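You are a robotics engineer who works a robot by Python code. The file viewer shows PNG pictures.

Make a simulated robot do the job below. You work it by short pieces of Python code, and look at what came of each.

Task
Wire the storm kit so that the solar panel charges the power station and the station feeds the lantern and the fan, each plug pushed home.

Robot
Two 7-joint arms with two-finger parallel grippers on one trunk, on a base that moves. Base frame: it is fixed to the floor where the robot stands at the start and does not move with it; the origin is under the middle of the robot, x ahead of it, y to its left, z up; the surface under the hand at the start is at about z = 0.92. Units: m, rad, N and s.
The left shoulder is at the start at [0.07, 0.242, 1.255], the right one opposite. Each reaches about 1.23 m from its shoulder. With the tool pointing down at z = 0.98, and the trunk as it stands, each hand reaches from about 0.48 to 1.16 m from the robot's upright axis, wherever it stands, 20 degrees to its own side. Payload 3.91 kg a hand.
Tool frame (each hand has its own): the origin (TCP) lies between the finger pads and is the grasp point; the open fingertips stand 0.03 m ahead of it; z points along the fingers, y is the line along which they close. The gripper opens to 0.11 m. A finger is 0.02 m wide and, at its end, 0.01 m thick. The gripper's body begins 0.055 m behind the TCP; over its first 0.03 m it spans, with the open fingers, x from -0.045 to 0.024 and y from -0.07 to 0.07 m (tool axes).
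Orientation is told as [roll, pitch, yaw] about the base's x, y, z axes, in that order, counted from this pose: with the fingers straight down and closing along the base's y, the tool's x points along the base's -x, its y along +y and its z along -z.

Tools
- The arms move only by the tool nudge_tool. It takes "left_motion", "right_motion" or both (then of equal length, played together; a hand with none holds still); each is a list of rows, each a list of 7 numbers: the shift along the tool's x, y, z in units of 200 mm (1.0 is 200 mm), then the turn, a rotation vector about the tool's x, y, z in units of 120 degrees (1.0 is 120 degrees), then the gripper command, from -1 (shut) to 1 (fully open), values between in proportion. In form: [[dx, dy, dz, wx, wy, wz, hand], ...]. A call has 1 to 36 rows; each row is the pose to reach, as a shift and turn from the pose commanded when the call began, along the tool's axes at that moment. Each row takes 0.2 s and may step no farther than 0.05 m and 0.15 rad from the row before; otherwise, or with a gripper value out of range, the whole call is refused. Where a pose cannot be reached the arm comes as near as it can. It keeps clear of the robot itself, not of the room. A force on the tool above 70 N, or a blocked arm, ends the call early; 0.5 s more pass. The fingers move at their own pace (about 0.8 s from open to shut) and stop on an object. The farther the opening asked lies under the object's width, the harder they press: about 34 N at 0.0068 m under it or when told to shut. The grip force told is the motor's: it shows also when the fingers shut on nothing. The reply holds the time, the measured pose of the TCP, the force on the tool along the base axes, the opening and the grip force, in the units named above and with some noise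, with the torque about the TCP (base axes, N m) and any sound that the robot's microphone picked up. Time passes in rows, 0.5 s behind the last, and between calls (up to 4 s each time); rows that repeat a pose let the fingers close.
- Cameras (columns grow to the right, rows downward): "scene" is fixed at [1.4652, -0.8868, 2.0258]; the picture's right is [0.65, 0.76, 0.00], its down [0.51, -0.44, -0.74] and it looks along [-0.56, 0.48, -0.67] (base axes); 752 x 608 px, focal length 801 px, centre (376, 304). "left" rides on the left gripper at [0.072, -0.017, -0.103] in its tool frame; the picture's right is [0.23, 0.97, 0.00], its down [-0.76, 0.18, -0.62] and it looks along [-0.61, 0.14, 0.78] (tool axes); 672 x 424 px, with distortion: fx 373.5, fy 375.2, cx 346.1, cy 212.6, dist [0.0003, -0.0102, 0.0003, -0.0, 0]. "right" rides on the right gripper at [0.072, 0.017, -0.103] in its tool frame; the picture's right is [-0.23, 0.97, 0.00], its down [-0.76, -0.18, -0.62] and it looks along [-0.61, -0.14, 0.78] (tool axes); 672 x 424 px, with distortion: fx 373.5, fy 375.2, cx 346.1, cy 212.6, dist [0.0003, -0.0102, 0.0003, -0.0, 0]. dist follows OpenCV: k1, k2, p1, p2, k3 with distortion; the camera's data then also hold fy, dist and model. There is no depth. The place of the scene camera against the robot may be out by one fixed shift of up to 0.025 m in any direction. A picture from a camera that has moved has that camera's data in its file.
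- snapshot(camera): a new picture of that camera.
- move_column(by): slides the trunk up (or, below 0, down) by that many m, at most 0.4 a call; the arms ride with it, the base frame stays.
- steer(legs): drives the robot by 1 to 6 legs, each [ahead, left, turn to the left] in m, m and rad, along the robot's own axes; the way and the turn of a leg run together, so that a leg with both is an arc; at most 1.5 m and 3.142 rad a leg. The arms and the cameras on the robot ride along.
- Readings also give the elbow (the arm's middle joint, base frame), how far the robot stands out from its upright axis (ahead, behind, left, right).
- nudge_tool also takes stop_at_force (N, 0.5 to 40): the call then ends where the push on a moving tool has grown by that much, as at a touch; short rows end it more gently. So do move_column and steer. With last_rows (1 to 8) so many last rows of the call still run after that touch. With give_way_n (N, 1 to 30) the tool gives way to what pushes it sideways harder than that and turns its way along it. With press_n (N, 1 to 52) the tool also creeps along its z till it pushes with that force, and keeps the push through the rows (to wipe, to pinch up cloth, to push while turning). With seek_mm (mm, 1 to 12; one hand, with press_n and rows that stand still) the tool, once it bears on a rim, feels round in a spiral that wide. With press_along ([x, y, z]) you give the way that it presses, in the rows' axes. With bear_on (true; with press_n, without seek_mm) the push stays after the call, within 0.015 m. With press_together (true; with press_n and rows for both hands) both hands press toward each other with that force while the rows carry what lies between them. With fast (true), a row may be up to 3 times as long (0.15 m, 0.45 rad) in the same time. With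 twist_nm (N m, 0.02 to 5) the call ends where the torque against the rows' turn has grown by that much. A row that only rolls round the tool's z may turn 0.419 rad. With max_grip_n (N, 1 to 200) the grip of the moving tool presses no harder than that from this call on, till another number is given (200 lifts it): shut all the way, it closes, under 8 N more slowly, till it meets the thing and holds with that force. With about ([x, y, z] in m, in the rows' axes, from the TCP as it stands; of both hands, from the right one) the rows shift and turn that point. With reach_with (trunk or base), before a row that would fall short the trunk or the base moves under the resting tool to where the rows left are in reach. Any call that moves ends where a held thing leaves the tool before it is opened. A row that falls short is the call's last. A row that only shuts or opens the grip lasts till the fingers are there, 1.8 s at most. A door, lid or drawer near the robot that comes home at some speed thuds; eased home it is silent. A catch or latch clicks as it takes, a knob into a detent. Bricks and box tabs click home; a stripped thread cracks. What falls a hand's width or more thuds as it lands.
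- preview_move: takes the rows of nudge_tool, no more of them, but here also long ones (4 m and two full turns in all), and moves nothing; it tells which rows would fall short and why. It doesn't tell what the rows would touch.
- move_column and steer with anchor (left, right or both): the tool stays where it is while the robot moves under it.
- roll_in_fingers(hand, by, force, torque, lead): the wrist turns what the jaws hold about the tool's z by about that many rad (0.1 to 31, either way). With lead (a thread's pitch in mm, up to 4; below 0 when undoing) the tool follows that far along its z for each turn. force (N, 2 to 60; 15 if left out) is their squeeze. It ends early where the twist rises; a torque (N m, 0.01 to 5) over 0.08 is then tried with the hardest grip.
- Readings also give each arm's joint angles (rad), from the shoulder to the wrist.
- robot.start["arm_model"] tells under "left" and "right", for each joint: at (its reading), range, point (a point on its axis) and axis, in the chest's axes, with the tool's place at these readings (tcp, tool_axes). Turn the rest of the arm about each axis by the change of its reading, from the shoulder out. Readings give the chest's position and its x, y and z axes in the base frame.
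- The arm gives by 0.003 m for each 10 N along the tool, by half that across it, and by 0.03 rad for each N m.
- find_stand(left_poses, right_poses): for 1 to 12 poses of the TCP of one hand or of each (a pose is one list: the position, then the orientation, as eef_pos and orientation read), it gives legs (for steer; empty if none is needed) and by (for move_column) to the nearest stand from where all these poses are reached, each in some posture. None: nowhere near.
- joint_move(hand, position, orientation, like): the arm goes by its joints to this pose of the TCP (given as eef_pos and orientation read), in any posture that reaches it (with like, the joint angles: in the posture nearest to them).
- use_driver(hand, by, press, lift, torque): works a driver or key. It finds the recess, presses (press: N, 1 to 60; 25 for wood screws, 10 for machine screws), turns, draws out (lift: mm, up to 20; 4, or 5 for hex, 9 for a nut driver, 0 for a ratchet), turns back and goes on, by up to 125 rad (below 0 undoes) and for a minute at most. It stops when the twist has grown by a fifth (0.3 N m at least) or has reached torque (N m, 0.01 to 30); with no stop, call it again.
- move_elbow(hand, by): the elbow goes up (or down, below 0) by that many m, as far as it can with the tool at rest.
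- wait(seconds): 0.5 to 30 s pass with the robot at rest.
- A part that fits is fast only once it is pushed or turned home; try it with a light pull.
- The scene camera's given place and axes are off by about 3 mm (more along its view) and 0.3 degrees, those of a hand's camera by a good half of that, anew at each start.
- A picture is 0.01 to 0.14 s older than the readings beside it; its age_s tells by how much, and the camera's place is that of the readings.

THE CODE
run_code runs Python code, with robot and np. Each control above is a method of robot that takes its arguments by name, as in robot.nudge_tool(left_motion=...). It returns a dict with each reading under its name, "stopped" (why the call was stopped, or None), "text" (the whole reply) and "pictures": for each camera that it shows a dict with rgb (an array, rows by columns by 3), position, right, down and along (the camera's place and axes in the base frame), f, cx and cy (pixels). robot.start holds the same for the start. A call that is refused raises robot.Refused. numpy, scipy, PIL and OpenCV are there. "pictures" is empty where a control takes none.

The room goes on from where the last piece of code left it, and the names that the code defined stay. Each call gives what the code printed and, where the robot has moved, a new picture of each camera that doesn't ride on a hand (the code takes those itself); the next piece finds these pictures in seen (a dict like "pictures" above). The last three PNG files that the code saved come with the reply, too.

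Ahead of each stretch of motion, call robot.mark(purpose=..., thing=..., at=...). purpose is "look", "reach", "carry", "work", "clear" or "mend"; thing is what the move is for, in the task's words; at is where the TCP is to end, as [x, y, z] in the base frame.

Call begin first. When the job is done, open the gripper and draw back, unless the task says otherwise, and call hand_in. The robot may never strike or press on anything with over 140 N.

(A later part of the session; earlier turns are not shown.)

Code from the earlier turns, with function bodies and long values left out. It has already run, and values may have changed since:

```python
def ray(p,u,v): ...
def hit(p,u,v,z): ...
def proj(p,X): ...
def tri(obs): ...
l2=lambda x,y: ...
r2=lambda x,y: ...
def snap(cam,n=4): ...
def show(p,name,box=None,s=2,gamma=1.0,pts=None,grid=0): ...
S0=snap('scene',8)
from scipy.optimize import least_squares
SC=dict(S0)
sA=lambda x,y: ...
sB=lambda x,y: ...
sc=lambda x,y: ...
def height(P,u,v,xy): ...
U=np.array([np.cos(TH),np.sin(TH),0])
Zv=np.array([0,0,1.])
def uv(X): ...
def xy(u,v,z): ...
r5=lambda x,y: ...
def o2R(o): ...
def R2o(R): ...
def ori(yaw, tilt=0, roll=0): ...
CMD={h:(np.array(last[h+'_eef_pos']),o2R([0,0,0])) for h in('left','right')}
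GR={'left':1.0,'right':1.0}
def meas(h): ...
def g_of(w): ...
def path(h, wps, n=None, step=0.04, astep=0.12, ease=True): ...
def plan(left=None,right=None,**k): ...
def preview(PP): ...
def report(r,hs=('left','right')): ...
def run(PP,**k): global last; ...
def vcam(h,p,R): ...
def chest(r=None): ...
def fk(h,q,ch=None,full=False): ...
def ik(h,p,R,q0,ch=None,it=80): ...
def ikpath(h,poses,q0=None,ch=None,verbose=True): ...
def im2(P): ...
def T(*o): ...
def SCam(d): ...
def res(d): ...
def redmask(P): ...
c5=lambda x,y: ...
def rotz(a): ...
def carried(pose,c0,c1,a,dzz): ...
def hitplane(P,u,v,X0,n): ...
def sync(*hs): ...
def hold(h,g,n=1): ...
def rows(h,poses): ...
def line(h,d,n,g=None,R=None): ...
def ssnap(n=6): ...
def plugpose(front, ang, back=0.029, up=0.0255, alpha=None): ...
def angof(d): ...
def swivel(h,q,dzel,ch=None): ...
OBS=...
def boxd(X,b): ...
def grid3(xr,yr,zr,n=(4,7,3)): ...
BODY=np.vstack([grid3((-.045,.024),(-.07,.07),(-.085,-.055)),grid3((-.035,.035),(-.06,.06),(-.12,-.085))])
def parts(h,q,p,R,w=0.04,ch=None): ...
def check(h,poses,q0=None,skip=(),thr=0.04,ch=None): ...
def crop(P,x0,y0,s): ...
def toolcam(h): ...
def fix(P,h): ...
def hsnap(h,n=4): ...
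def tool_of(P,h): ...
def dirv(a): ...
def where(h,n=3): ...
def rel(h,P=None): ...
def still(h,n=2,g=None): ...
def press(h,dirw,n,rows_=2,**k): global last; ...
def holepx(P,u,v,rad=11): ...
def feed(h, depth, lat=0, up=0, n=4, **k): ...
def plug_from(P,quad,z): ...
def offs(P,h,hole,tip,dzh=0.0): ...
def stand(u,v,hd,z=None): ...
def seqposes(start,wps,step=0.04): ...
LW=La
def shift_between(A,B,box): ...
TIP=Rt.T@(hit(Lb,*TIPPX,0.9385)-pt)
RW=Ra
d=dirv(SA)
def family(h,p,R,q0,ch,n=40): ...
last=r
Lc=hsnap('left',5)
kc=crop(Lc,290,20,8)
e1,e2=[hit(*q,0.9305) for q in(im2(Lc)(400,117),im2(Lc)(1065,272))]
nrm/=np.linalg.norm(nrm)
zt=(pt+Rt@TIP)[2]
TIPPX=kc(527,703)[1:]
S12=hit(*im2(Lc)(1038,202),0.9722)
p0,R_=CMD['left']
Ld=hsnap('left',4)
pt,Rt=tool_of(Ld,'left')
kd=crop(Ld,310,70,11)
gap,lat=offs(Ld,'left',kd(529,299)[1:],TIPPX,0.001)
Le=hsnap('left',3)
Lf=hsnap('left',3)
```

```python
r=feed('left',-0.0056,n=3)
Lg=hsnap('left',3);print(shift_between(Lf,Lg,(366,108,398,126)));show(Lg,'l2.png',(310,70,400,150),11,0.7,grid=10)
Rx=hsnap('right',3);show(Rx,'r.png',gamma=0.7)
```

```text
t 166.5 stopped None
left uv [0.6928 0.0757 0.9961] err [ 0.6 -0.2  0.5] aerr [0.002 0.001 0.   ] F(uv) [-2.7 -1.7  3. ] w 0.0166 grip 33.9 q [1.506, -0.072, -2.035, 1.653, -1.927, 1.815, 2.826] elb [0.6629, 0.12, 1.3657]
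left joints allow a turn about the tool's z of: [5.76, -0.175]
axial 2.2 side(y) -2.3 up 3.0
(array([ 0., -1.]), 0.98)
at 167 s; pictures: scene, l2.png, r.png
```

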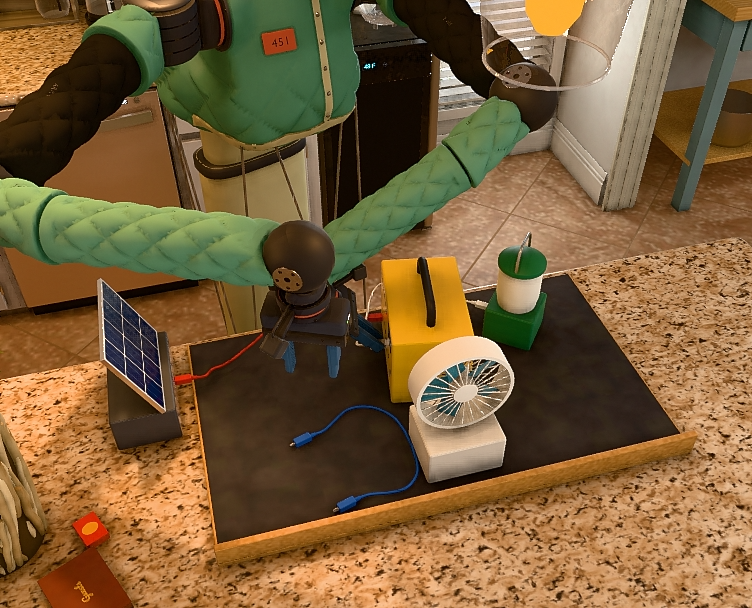

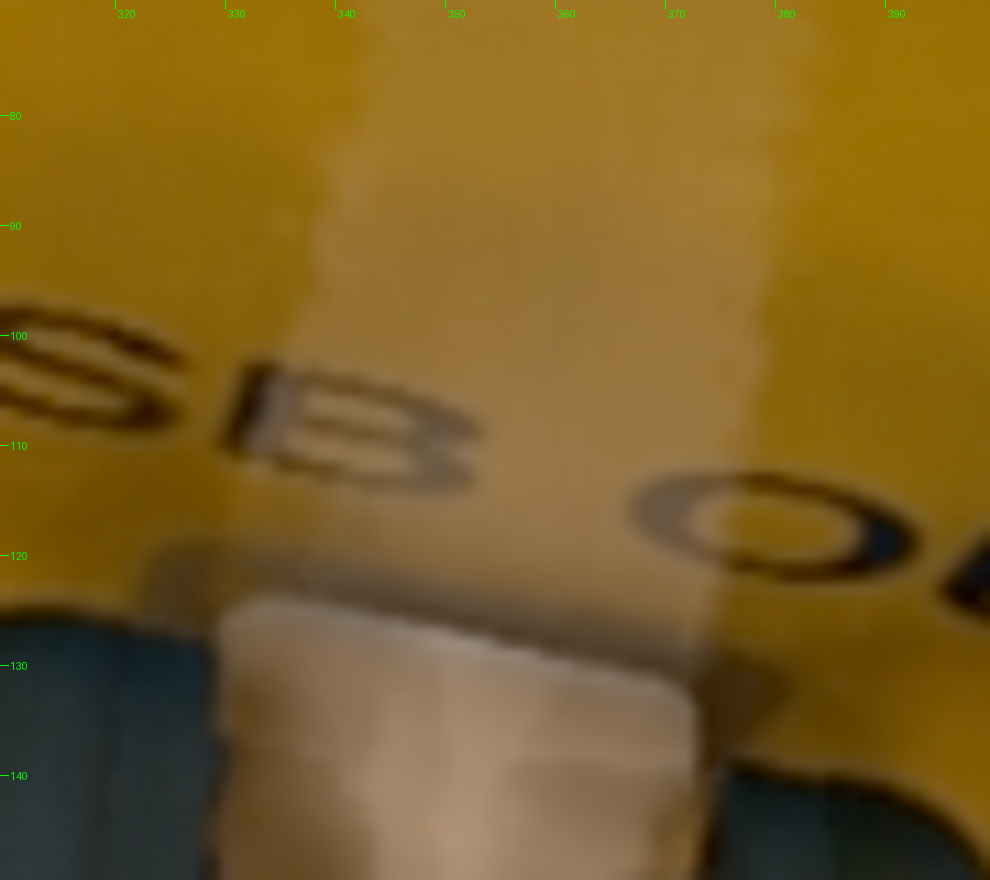

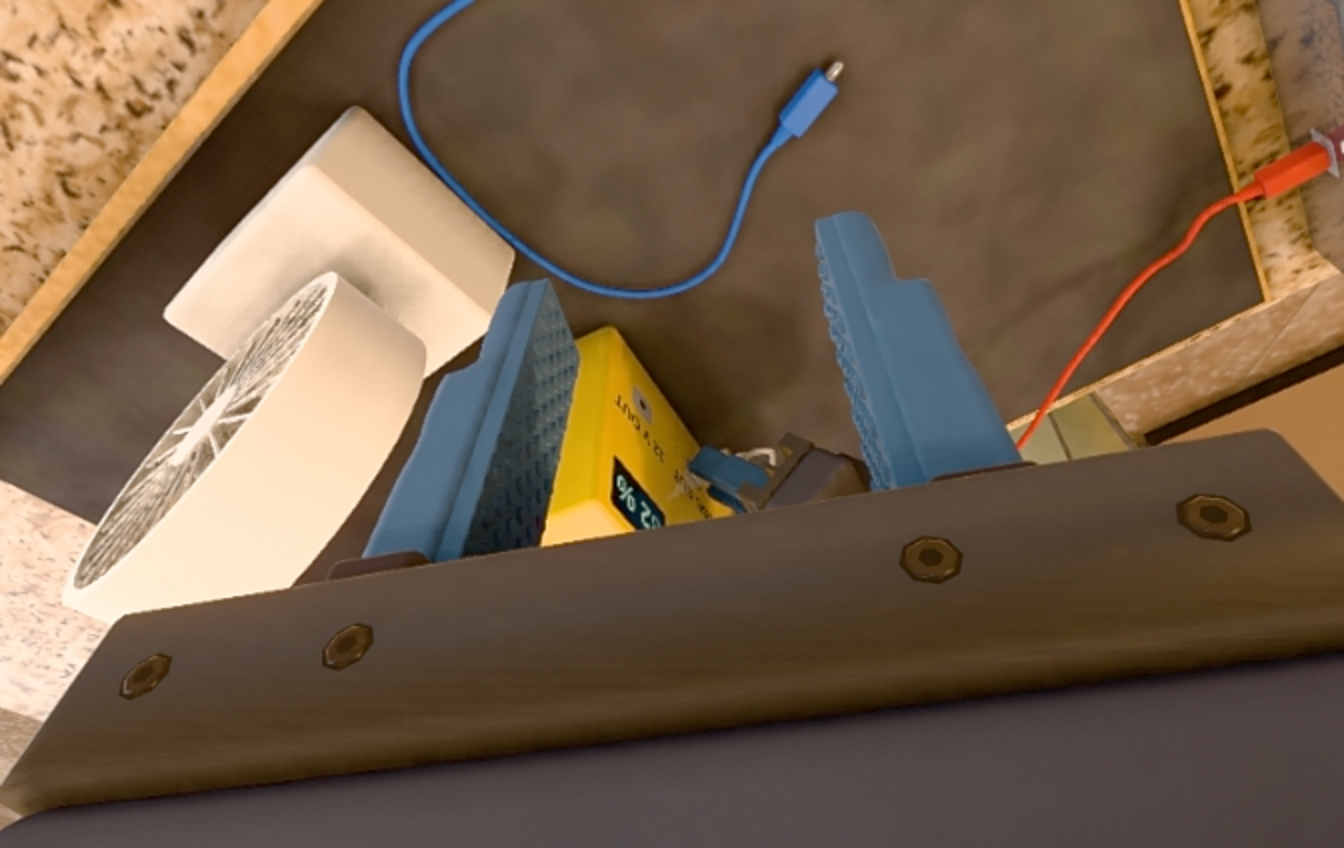

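```python
r=feed('left',-0.0014,up=0.0003,n=1)
Lh=hsnap('left',3);print(shift_between(Lg,Lh,(366,108,398,126)));show(Lh,'l2.png',(310,70,400,150),11,0.7,grid=10)
# fan geometry
rx=im2(Rx);rw=im2(RW)
print('base',T(rx(305,165),rw(274,335),sB(358,1365)),T(rx(163,316),rw(233,478),sB(818,1255)))
show(S0 if False else ssnap(4),'s.png',(395,325,525,490),8,1.3,grid=10)
```

```text
t 167.2 stopped None
left uv [0.6929 0.0756 0.9959] err [1.4 0.9 0. ] aerr [ 0.009 -0.002  0.002] F(uv) [-2.7  2.8  5.1] w 0.0166 grip 33.9 q [1.506, -0.075, -2.037, 1.651, -1.925, 1.819, 2.826] elb [0.6615, 0.1134, 1.3651]
left joints allow a turn about the tool's z of: [5.76, -0.175]
axial -2.3 side(y) -3.2 up 5.1
(array([ 0.    , -0.3333]), 0.99)
base (array([0.989 , 0.0924, 1.0044]), [0.0006, 0.0023, 0.0022]) (array([0.9883, 0.22  , 1.0029]), [0.0009, 0.0029, 0.0037])
at 167 s; pictures: scene, l2.png, s.png
```

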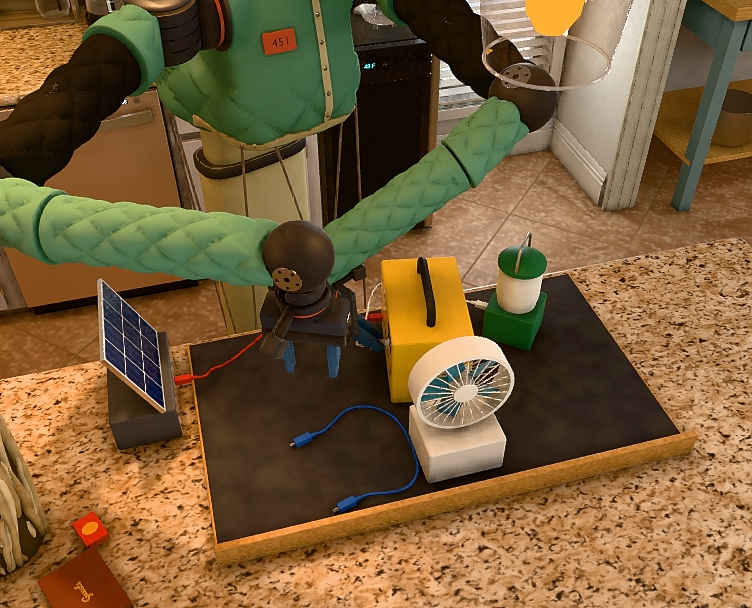

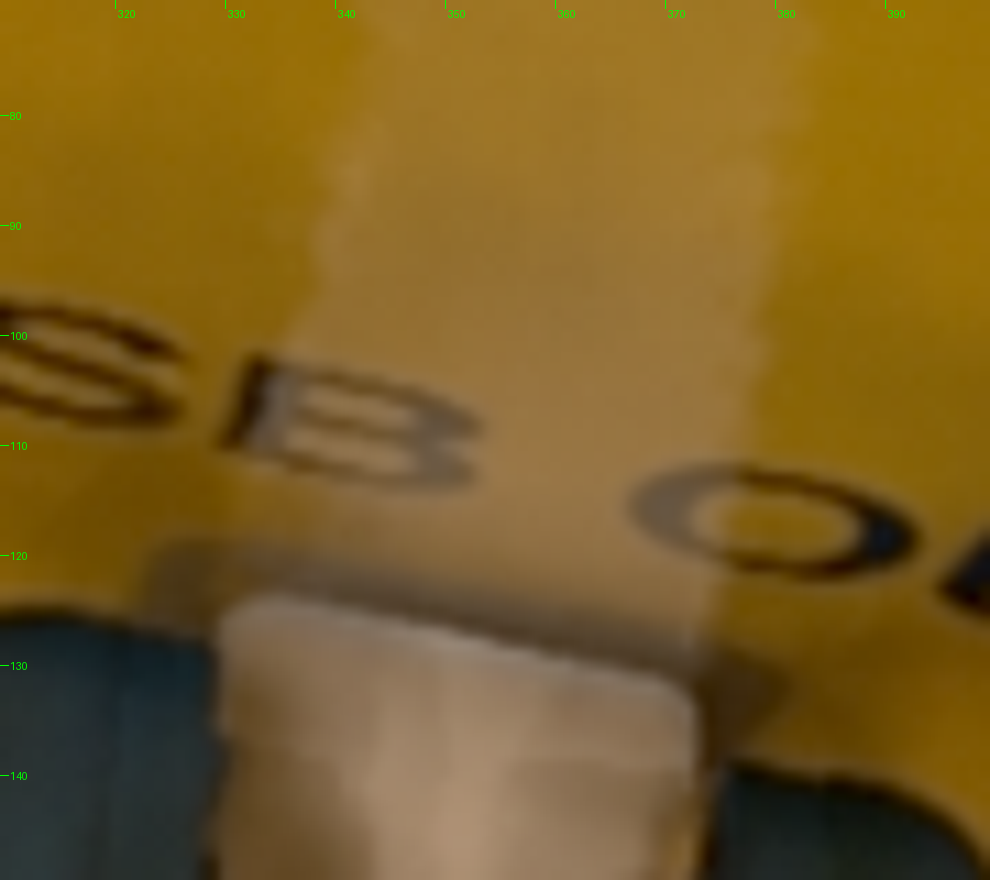

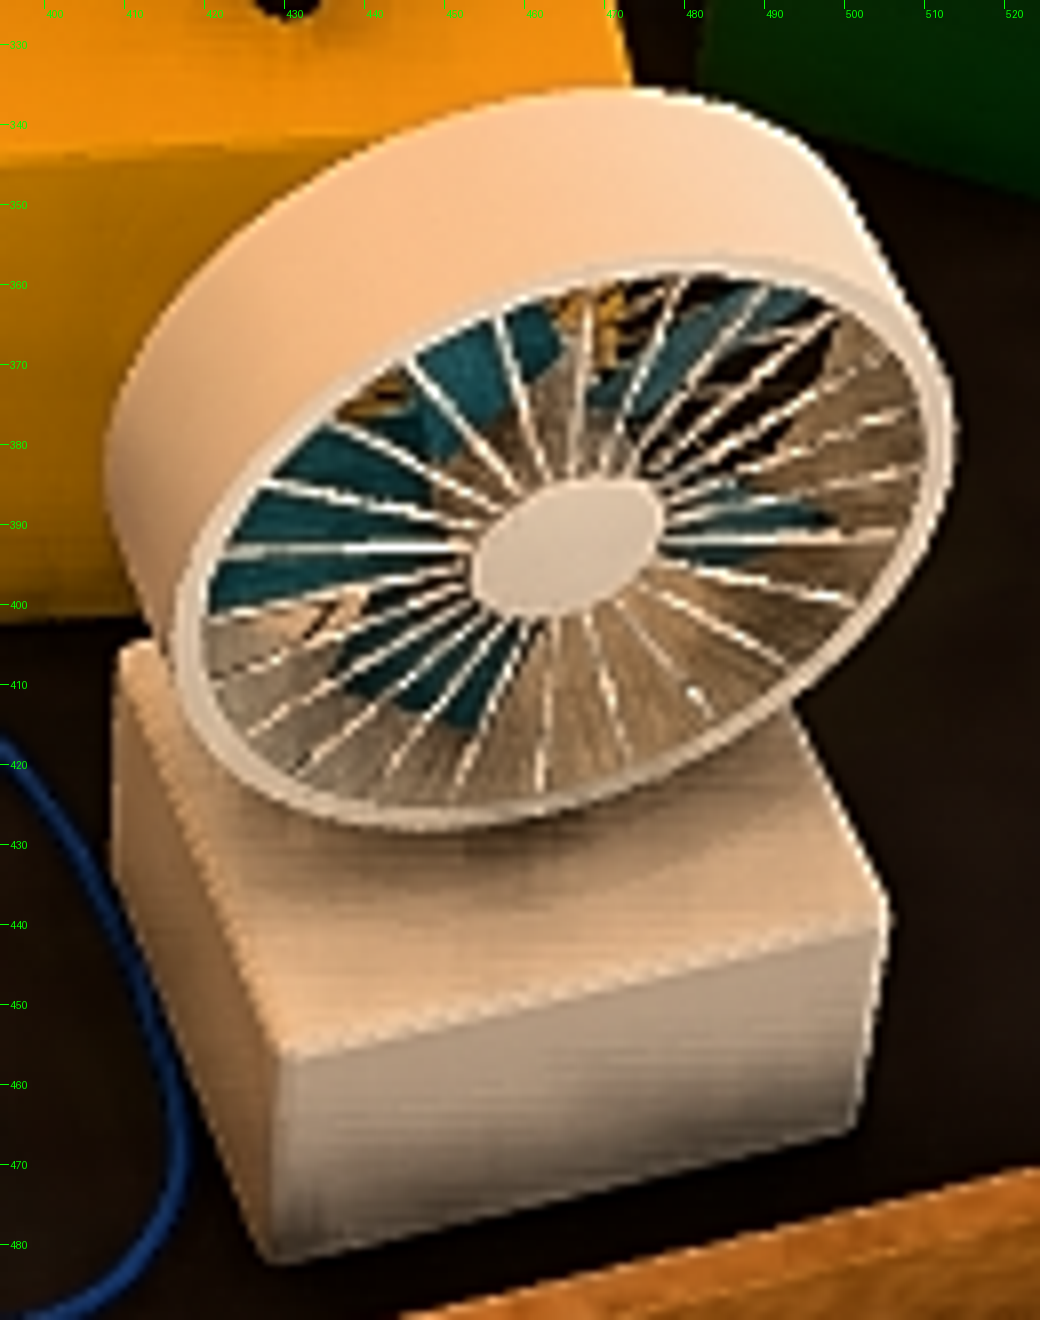

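```python
s8=crop(SC,395,325,8)
ring=[s8(*q) for q in((171,640),(200,750),(300,815),(430,831),(600,796),(790,700),(920,560),(955,430),(800,265),(700,253),(500,297),(300,430),(200,545))]+[rx(*q) for q in((331,272),(64,597),(312,335),(185,530))][:2]
def rr(c):
    out=[]
    for q in ring:
        X=uv(hitplane(*q,xy(c[0],0,0),U));out.append(np.hypot(X[1]-c[1],X[2]-c[2])-c[3])
    return np.r_[out,(c[1]-0.1578)*3]
f=least_squares(rr,[0.96,0.158,1.1,0.07]);print(f.x,np.round(f.fun,4));FH=f.x
front=[s8(*q) for q in((105,450),(150,345),(300,200),(450,125),(620,88))]
def rf(c): 
    return [np.hypot(*(uv(hitplane(*q,xy(c[0],0,0),U))[1:]-FH[1:3]))-FH[3] for q in front]
f=least_squares(rf,[0.91]);print(f.x,np.round(f.fun,4))
frb2,angb2,csb2=plug_from(RW,[rw(*q)[1:] for q in((361,10),(391,8),(363,79),(392,78))],0.9435)
frb1,angb1,csb1=plug_from(Rx,[rx(*q)[1:] for q in((816,67),(838,88),(779,117),(801,138))],0.9435)
```

```text
[0.9564 0.1577 1.0978 0.078 ] [ 0.0005  0.001   0.     -0.001  -0.0025 -0.0008  0.0006  0.0009  0.0009
  0.001  -0.0002 -0.0026 -0.0001  0.0033 -0.0011 -0.0002]
[0.9128] [ 0.0004 -0.0005 -0.0012 -0.0004  0.0022]
front [ 0.9984 -0.0634  0.9435] len 0.0309 w 0.0138 ang -72.8
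front [ 0.8568 -0.1003  0.9435] len 0.0287 w 0.0157 ang -71.3
at 167 s; pictures: none, as the robot has not moved
```

```python
print('rim foot',uv(hit(*im2(LW)(715,68),0.9315)),uv(hit(*im2(LW)(1330,218),0.9315)))
pl,Rl=CMD['left']
robot.mark(purpose='clear',thing='wide white plug in the power station',at=list(pl-d*0.02+Zv*0.04))
r=run({'left':[(pl+d*0.002+Zv*0.0005,Rl,-1),(pl+d*0.002+Zv*0.0005,Rl,g_of(0.028))]})
sync('left');pl,Rl=CMD['left']
FANC=xy(0.935,0.158,0);FZ=1.163;RF0=ori(90)
PP=plan(left=[(pl-d*0.012+Zv*0.035,Rl,g_of(0.028)),(xy(0.69,0.045,1.13),ori(240,-34),g_of(0.04)),(xy(0.76,0.09,1.235),ori(190,-18),g_of(0.06)),(xy(0.88,0.15,1.26),ori(125,-4),g_of(0.075)),(FANC+Zv*1.235,RF0,g_of(0.075))],astep=0.135)
OBS['fanhead']=(0.935,0.158,0,0.023,0.078,1.02,1.176)
check('left',PP['left']+[(FANC+Zv*FZ,RF0,g_of(0.075))]);r=preview(PP)
if 'short' not in r['text']:
    robot.mark(purpose='reach',thing='fan',at=list(FANC+Zv*FZ))
    r=run(PP)
    La=hsnap('left',3);show(La,'l.png',gamma=0.9,pts=proj(La,[xy(uu,0.158+0.078*np.sin(a),1.098+0.078*np.cos(a)) for uu in(0.9125,0.957) for a in np.linspace(-1.2,0.6,7)]))
```

```text
rim foot [1.0291 0.5443 0.9315] [1.0315 0.178  0.9315]
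t 168.1 stopped None
left uv [0.692  0.0776 0.9954] err [ 0.3  1.5 -1. ] aerr [-0.007 -0.001 -0.001] F(uv) [-0.  -0.2  0.7] w 0.0277 grip 0.1 q [1.508, -0.068, -2.035, 1.658, -1.93, 1.812, 2.831] elb [0.6643, 0.1193, 1.3634]
left joints allow a turn about the tool's z of: [5.76, -0.175]
left q [ 1.58  0.07 -1.72  1.14 -1.5   1.44 -0.85] ikerr 0.0001 elbow [0.5392 0.4581 1.4152] {('fing', 'station'): (0.008, 0), ('fing', 'fanhead'): (0.014, 26)}
26 rows: every row is in reach
t 174.4 stopped None
left uv [0.9357 0.1573 1.2359] err [ 0.3 -1.   0.9] aerr [-0.001 -0.     0.   ] F(uv) [ 0.3 -1.2 -0.3] w 0.0745 grip 0.2 q [1.653, 0.093, -1.663, 1.196, -1.473, 1.513, -0.82] elb [0.6769, 0.1979, 1.4577]
left joints allow a turn about the tool's z of: [2.094, -3.84]
at 174 s; pictures: scene, l.png
```

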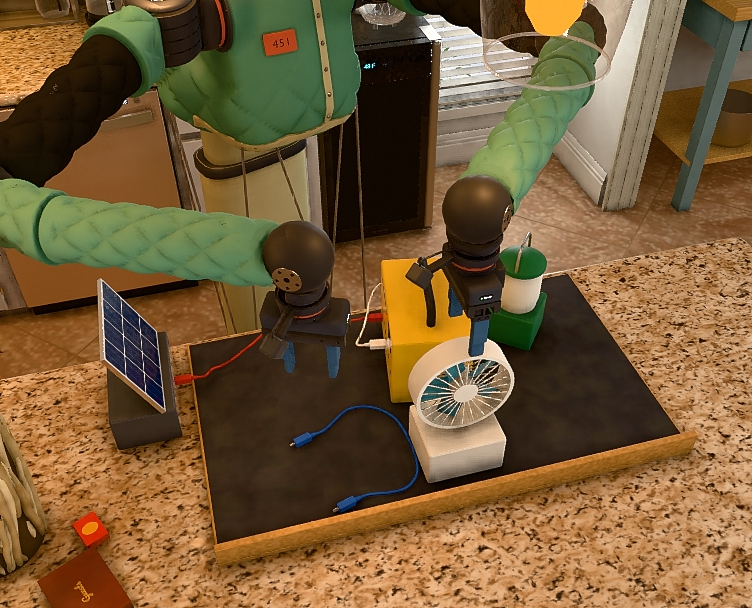

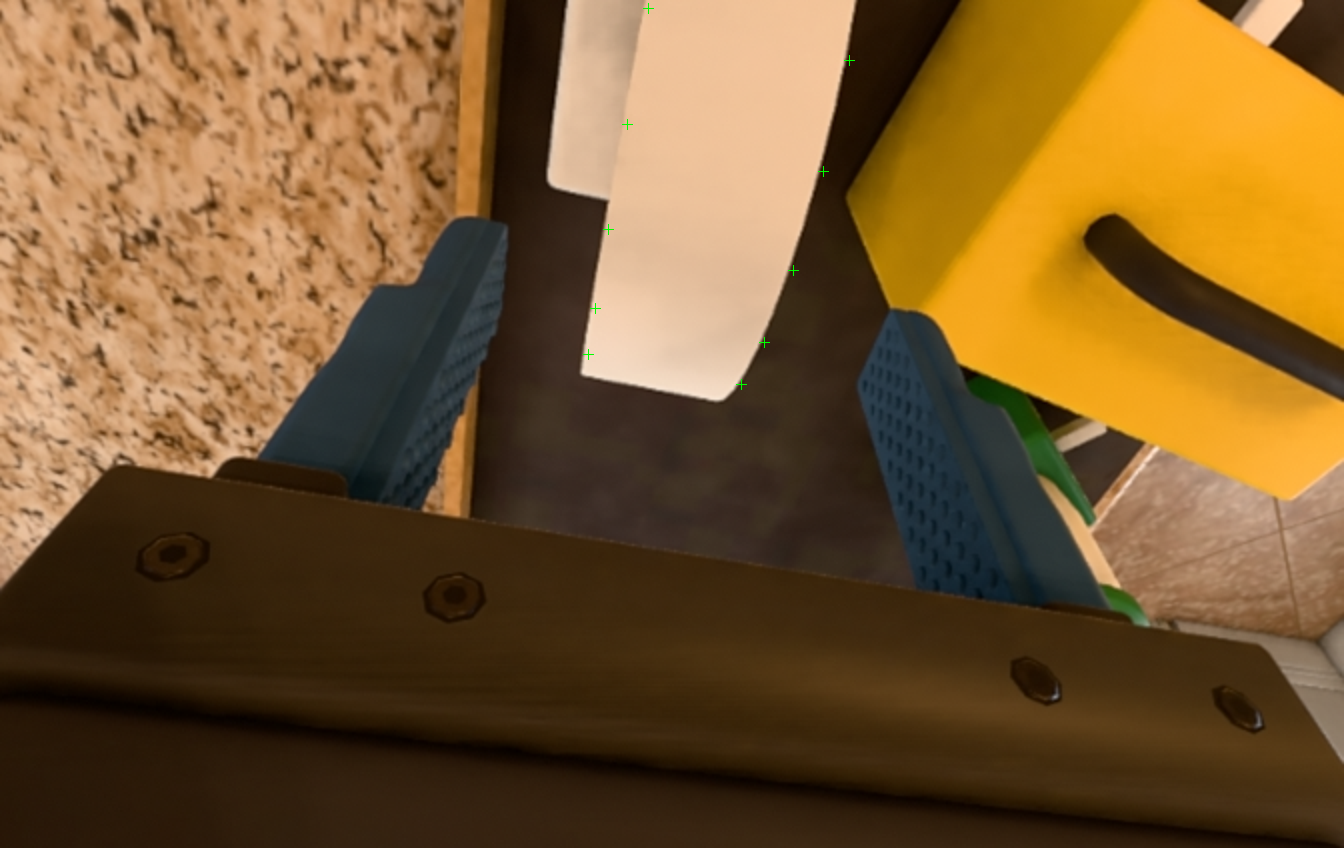

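```python
pt,Rt=tool_of(La,'left');CMD['left']=(pt,CMD['left'][1])
FANC=xy(0.9352,0.158,0)
PP=plan(left=[(FANC+Zv*FZ,RF0,g_of(0.065))],step=0.025)
r=run(PP)
if not r['stopped'] and abs(r['left_force'][2])<3:
    r=run({'left':hold('left',-1)});print(r['left_ft_torque'])
    Lb=hsnap('left',2)
    if 0.035<r['left_gripper_width']<0.052:
        FT=xy(0.93,0.255,0)
        robot.mark(purpose='carry',thing='fan',at=list(FT+Zv*FZ))
        r=run(plan(left=[(FANC+xy(0,0.008,FZ+0.016),RF0,-1)],n=3));print(r['left_ft_torque'])
        Lc=hsnap('left',2);show(Lc,'l.png',gamma=0.9);show(Lb,'l2.png',gamma=0.9)
```

```text
t 176.3 stopped None
left uv [0.9347 0.158  1.1627] err [-0.5  0.2 -0.3] aerr [-0.001 -0.    -0.002] F(uv) [ 1.   0.6 -0.1] w 0.0651 grip 0.0 q [1.585, 0.087, -1.698, 1.189, -1.52, 1.447, -0.82] elb [0.6812, 0.1978, 1.4216]
left joints allow a turn about the tool's z of: [2.094, -3.84]
t 177.3 stopped None
left uv [0.9348 0.1571 1.1632] err [-0.8 -0.7  0.2] aerr [-0.001 -0.    -0.002] F(uv) [-0.2 -0.2  0.8] w 0.0439 grip 34.1 q [1.585, 0.087, -1.698, 1.192, -1.52, 1.449, -0.82] elb [0.6812, 0.1978, 1.4216]
left joints allow a turn about the tool's z of: [2.094, -3.84]
[-0.21, -0.29, 0.16]
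t 178.4 stopped None
left uv [0.9341 0.1675 1.1807] err [-0.4  1.8  1.7] aerr [-0.001 -0.    -0.002] F(uv) [  0.9   0.1 -11.6] w 0.0439 grip 33.7 q [1.6, 0.103, -1.689, 1.204, -1.511, 1.464, -0.824] elb [0.6799, 0.2058, 1.4281]
left joints allow a turn about the tool's z of: [2.094, -3.84]
[-0.02, -0.03, 0.0]
at 178 s; pictures: scene, l.png, l2.png
```

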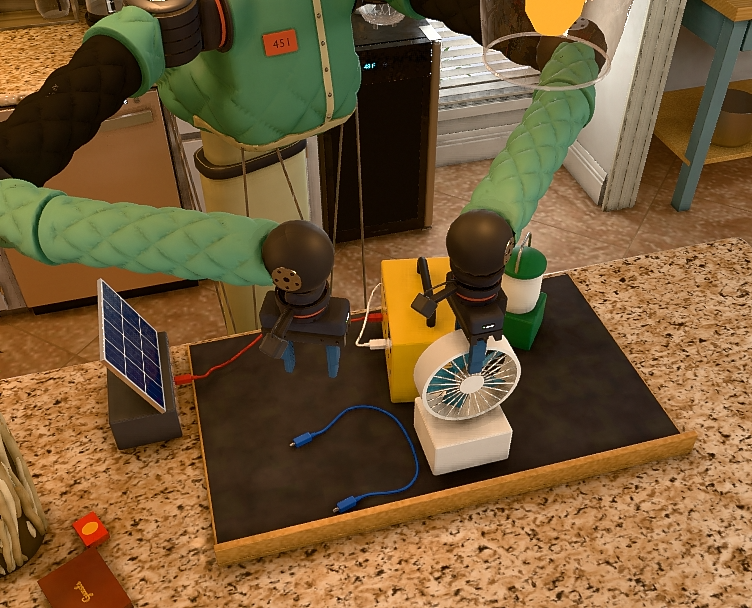

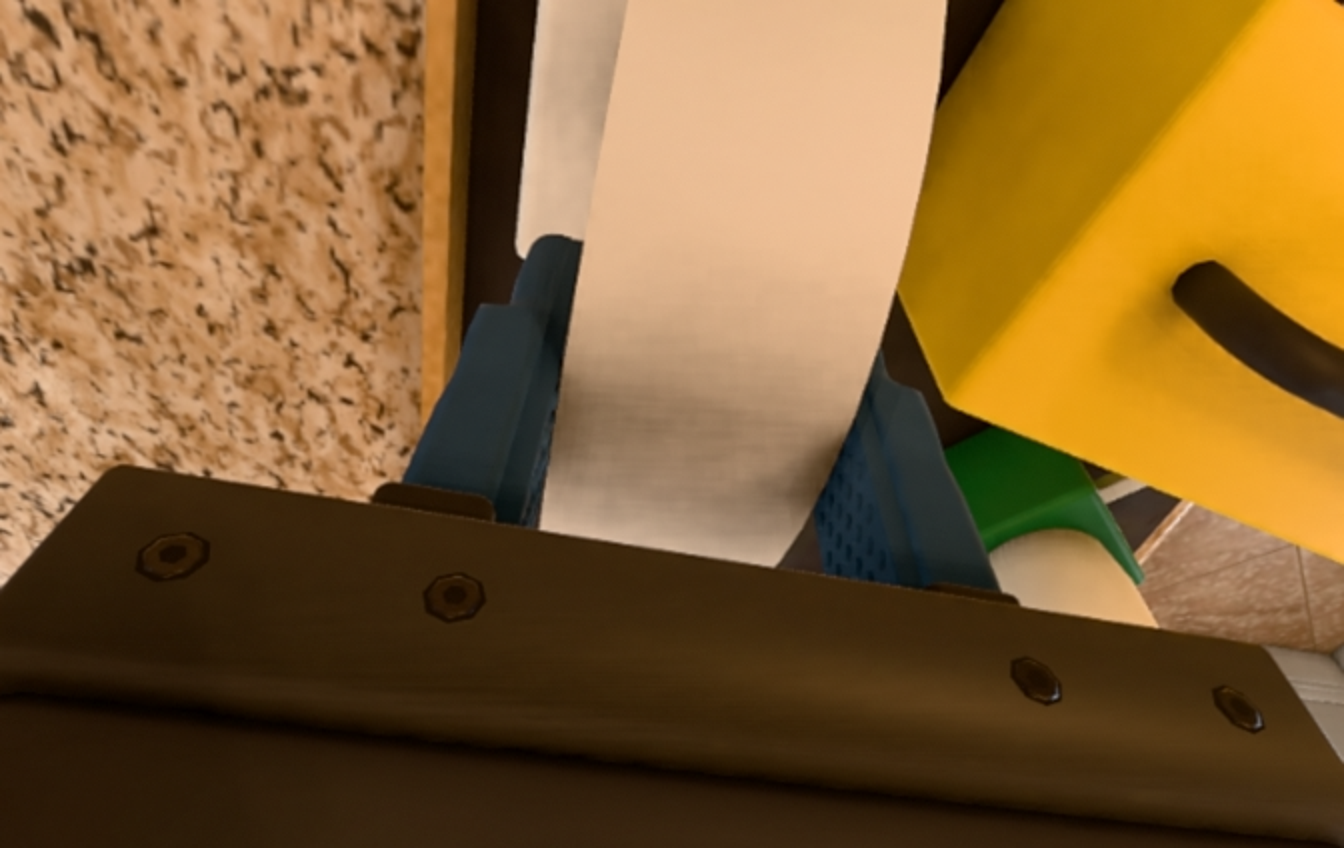

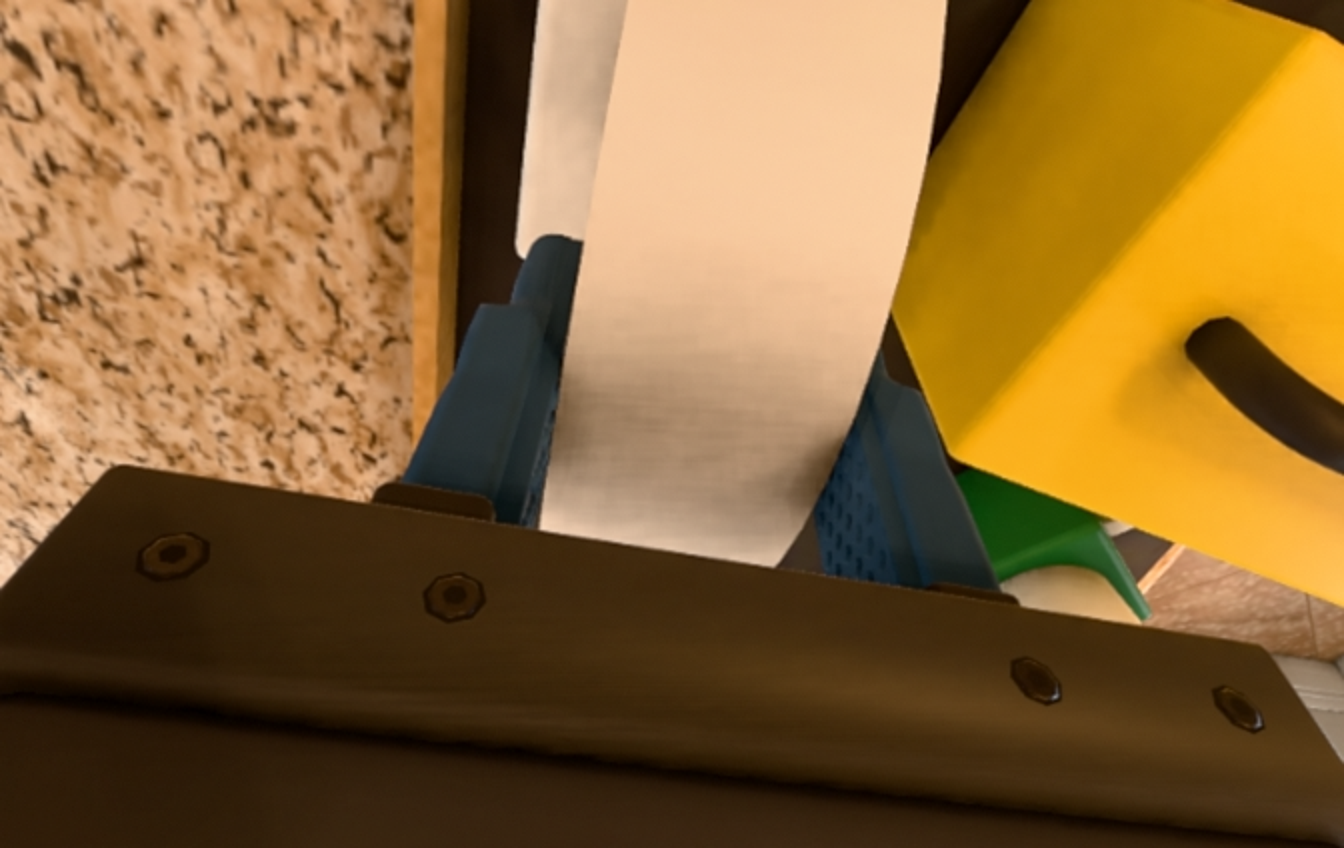

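```python
import inspect
print(OBS)
print({h:(uv(CMD[h][0]) if True else None) for h in CMD}, GR)
S=ssnap(1)
show(S,'s.png')
```

```text
{'station': (0.7115, 0.176, -11, 0.112, 0.07, 0.93, 1.082), 'handle': (0.7115, 0.176, -11, 0.078, 0.009, 1.08, 1.12), 'lantern': (0.689, 0.364, -130, 0.047, 0.047, 0.93, 1.11), 'lhandle': (0.689, 0.364, -130, 0.004, 0.042, 1.11, 1.16), 'fanbase': (0.932, 0.16, 0, 0.055, 0.065, 0.93, 1.003), 'fanhead': (0.935, 0.158, 0, 0.023, 0.078, 1.02, 1.176), 'rim': (1.03, 0.15, 0, 0.008, 0.41, 0.92, 0.98), 'panelbase': (0.675, -0.333, 0, 0.1, 0.053, 0.92, 0.992), 'plate': (0.675, -0.335, 0, 0.1, 0.04, 0.99, 1.14), 'vase': (0.93, -0.6, 0, 0.1, 0.1, 0.92, 1.3)}
{'left': array([0.9352, 0.166 , 1.179 ]), 'right': array([ 0.9338, -0.07  ,  1.2228])} {'left': -1.0, 'right': -0.09090909090909083}
at 178 s; pictures: s.png
```

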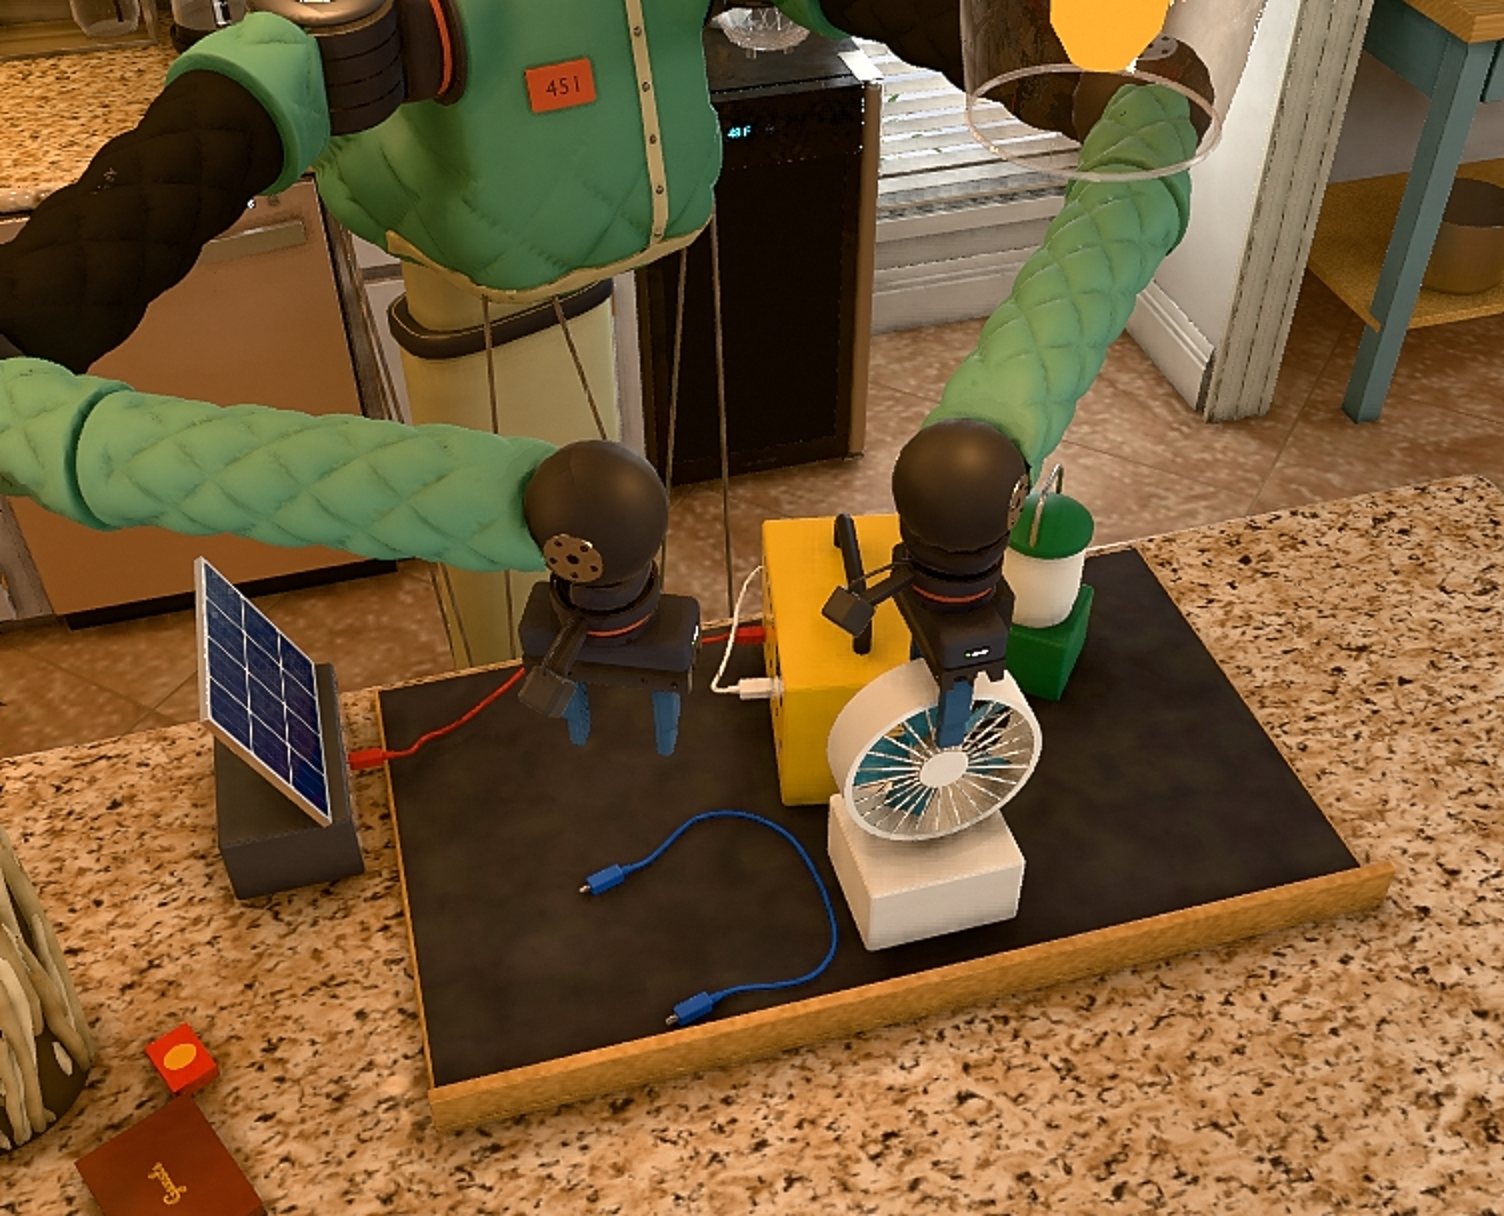

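```python
print('FT',FT if 'FT' in globals() else None, uv(FT) if 'FT' in globals() else None, uv(FANC), FZ)
print('frb2',uv(frb2),angb2, 'S12',uv(S12))
print(last['left_joint angles'],last['right_joint angles'])
for j in robot.start['arm_model']['right']['joints'] if 'joints' in robot.start['arm_model']['right'] else []: print(j['range'])
print(robot.start['arm_model']['right'].keys())
S=ssnap(6)
show(S,'s.png',box=(270,380,470,530),s=6,gamma=0.7,grid=20)
```

```text
FT [ 0.9501 -0.1652  0.    ] [0.93  0.255 0.   ] [0.9352 0.158  0.    ] 1.163
frb2 [ 0.9984 -0.0634  0.9435] -72.79428815200251 S12 [0.7681 0.0923 0.9722]
[1.6, 0.103, -1.689, 1.204, -1.511, 1.464, -0.824] [1.447, 1.002, -1.386, 1.681, -1.553, 1.662, 1.459]
dict_keys(['at', 'range', 'point', 'axis', 'slides', 'tcp', 'tool_axes'])
at 178 s; pictures: s.png
```

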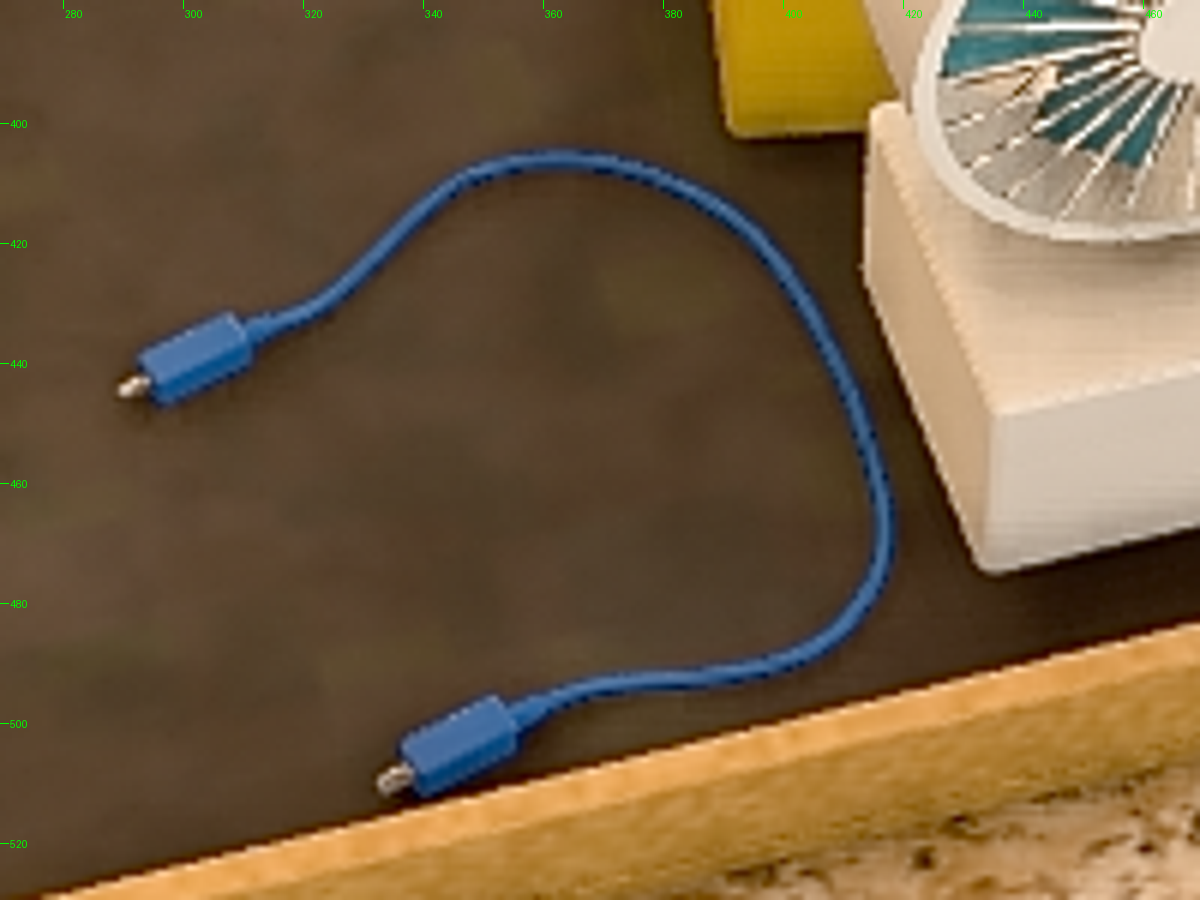

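```python
print(robot.start['arm_model']['right']['range'])
print('BODY',BODY.min(0),BODY.max(0))
FT3=FT.copy()
pl,Rl=CMD['left']
print(uv(pl),R2o(Rl))
wl=[]
for f in np.linspace(0.25,1,4):
    c=FANC+(FT-FANC)*min(1,f*1.15)
    p_,R_=carried((pl,Rl),FANC,c,90*f,0)
    wl.append((p_,R_,-1))
print([uv(w[0]) for w in wl])
PL=plan(left=wl); preview(PL)
check('left',PL['left'],skip=('fanbase','fanhead'))
OBS['fanbase']=(0.93,0.255,90,0.055,0.065,0.93,1.003); OBS['fanhead']=(0.93,0.255,90,0.023,0.078,1.02,1.176)
fr=frb2.copy(); fr[2]=0.9375
for al in (42,35):
    pg,Rg_=plugpose(fr,angb2,back=0.030,up=0.0238,alpha=al)
    PR=plan(right=[(pg+Zv*0.10,Rg_,g_of(0.03)),(pg+Zv*0.03,Rg_,g_of(0.03)),(pg,Rg_,g_of(0.03))])
    preview(PR); q=check('right',PR['right'])
```

```text
[[-1.15192, 2.96706], [-0.40143, 2.56563], [-2.56563, 2.56563], [0.03491, 2.51327], [-2.86234, 2.86234], [-2.00713, 2.00713], [-3.00197, 3.00197]]
BODY [-0.045 -0.07  -0.12 ] [ 0.035  0.07  -0.055]
[0.9352 0.166  1.179 ] [0.    0.    1.131]
[array([0.9306, 0.1933, 1.179 ]), array([0.9266, 0.2194, 1.179 ]), array([0.9233, 0.2447, 1.179 ]), array([0.922, 0.255, 1.179])]
16 rows: every row is in reach
left q [ 1.61  0.21 -1.73  1.23 -1.49  1.44  0.66] ikerr 0.0 elbow [0.5084 0.5304 1.4288] {}
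15 rows: right hand would fall short: row 8, 9, 10, 11, 12, 13, 14, 15 (row 8: the arm would meet the other arm; short by 0.013 m and 0.07 rad; another posture of the arm reaches the last pose; with reach_with the robot looks for a place from which the rows are in reach)
right q [ 1.29  0.65 -1.71  1.34 -2.24  1.76  2.4 ] ikerr 0.0002 elbow [ 0.7042 -0.3105  1.2805] {('fing', 'rim'): (-0.003, 14), ('body', 'rim'): (-0.002, 14)}
14 rows: right hand would fall short: row 8, 9, 10, 11, 12, 13, 14 (row 8: the arm would meet the other arm; short by 0.015 m and 0.07 rad; another posture of the arm reaches the last pose; with reach_with the robot looks for a place from which the rows are in reach)
right q [ 1.28  0.68 -1.67  1.36 -2.17  1.69  2.39] ikerr 0.0001 elbow [ 0.7    -0.3274  1.282 ] {('fing', 'rim'): (-0.003, 12), ('body', 'rim'): (0.001, 13)}
at 178 s; pictures: scene
```

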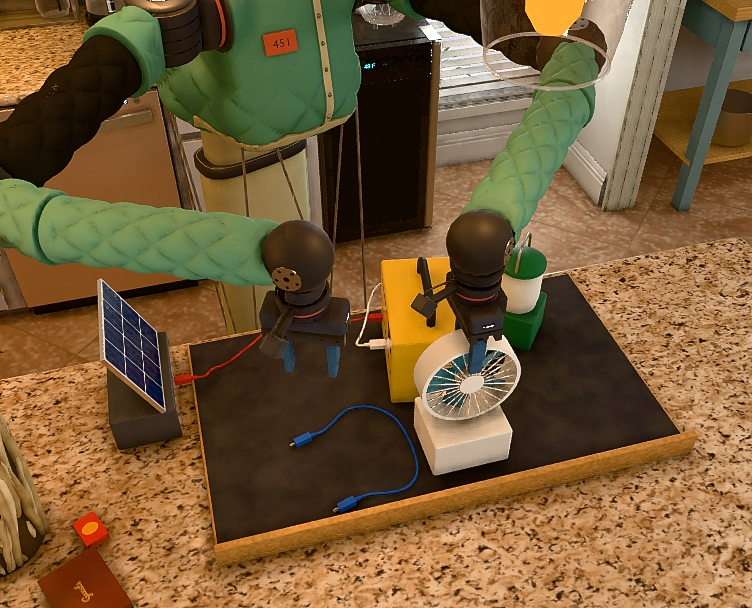

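```python
A=hsnap('right',4); show(A,'a.png',s=2,gamma=0.7,grid=50)
S=ssnap(4); show(S,'s.png',box=(190,420,720,590),s=3,gamma=0.8,grid=20)
```

```text
at 178 s; pictures: a.png, s.png
```

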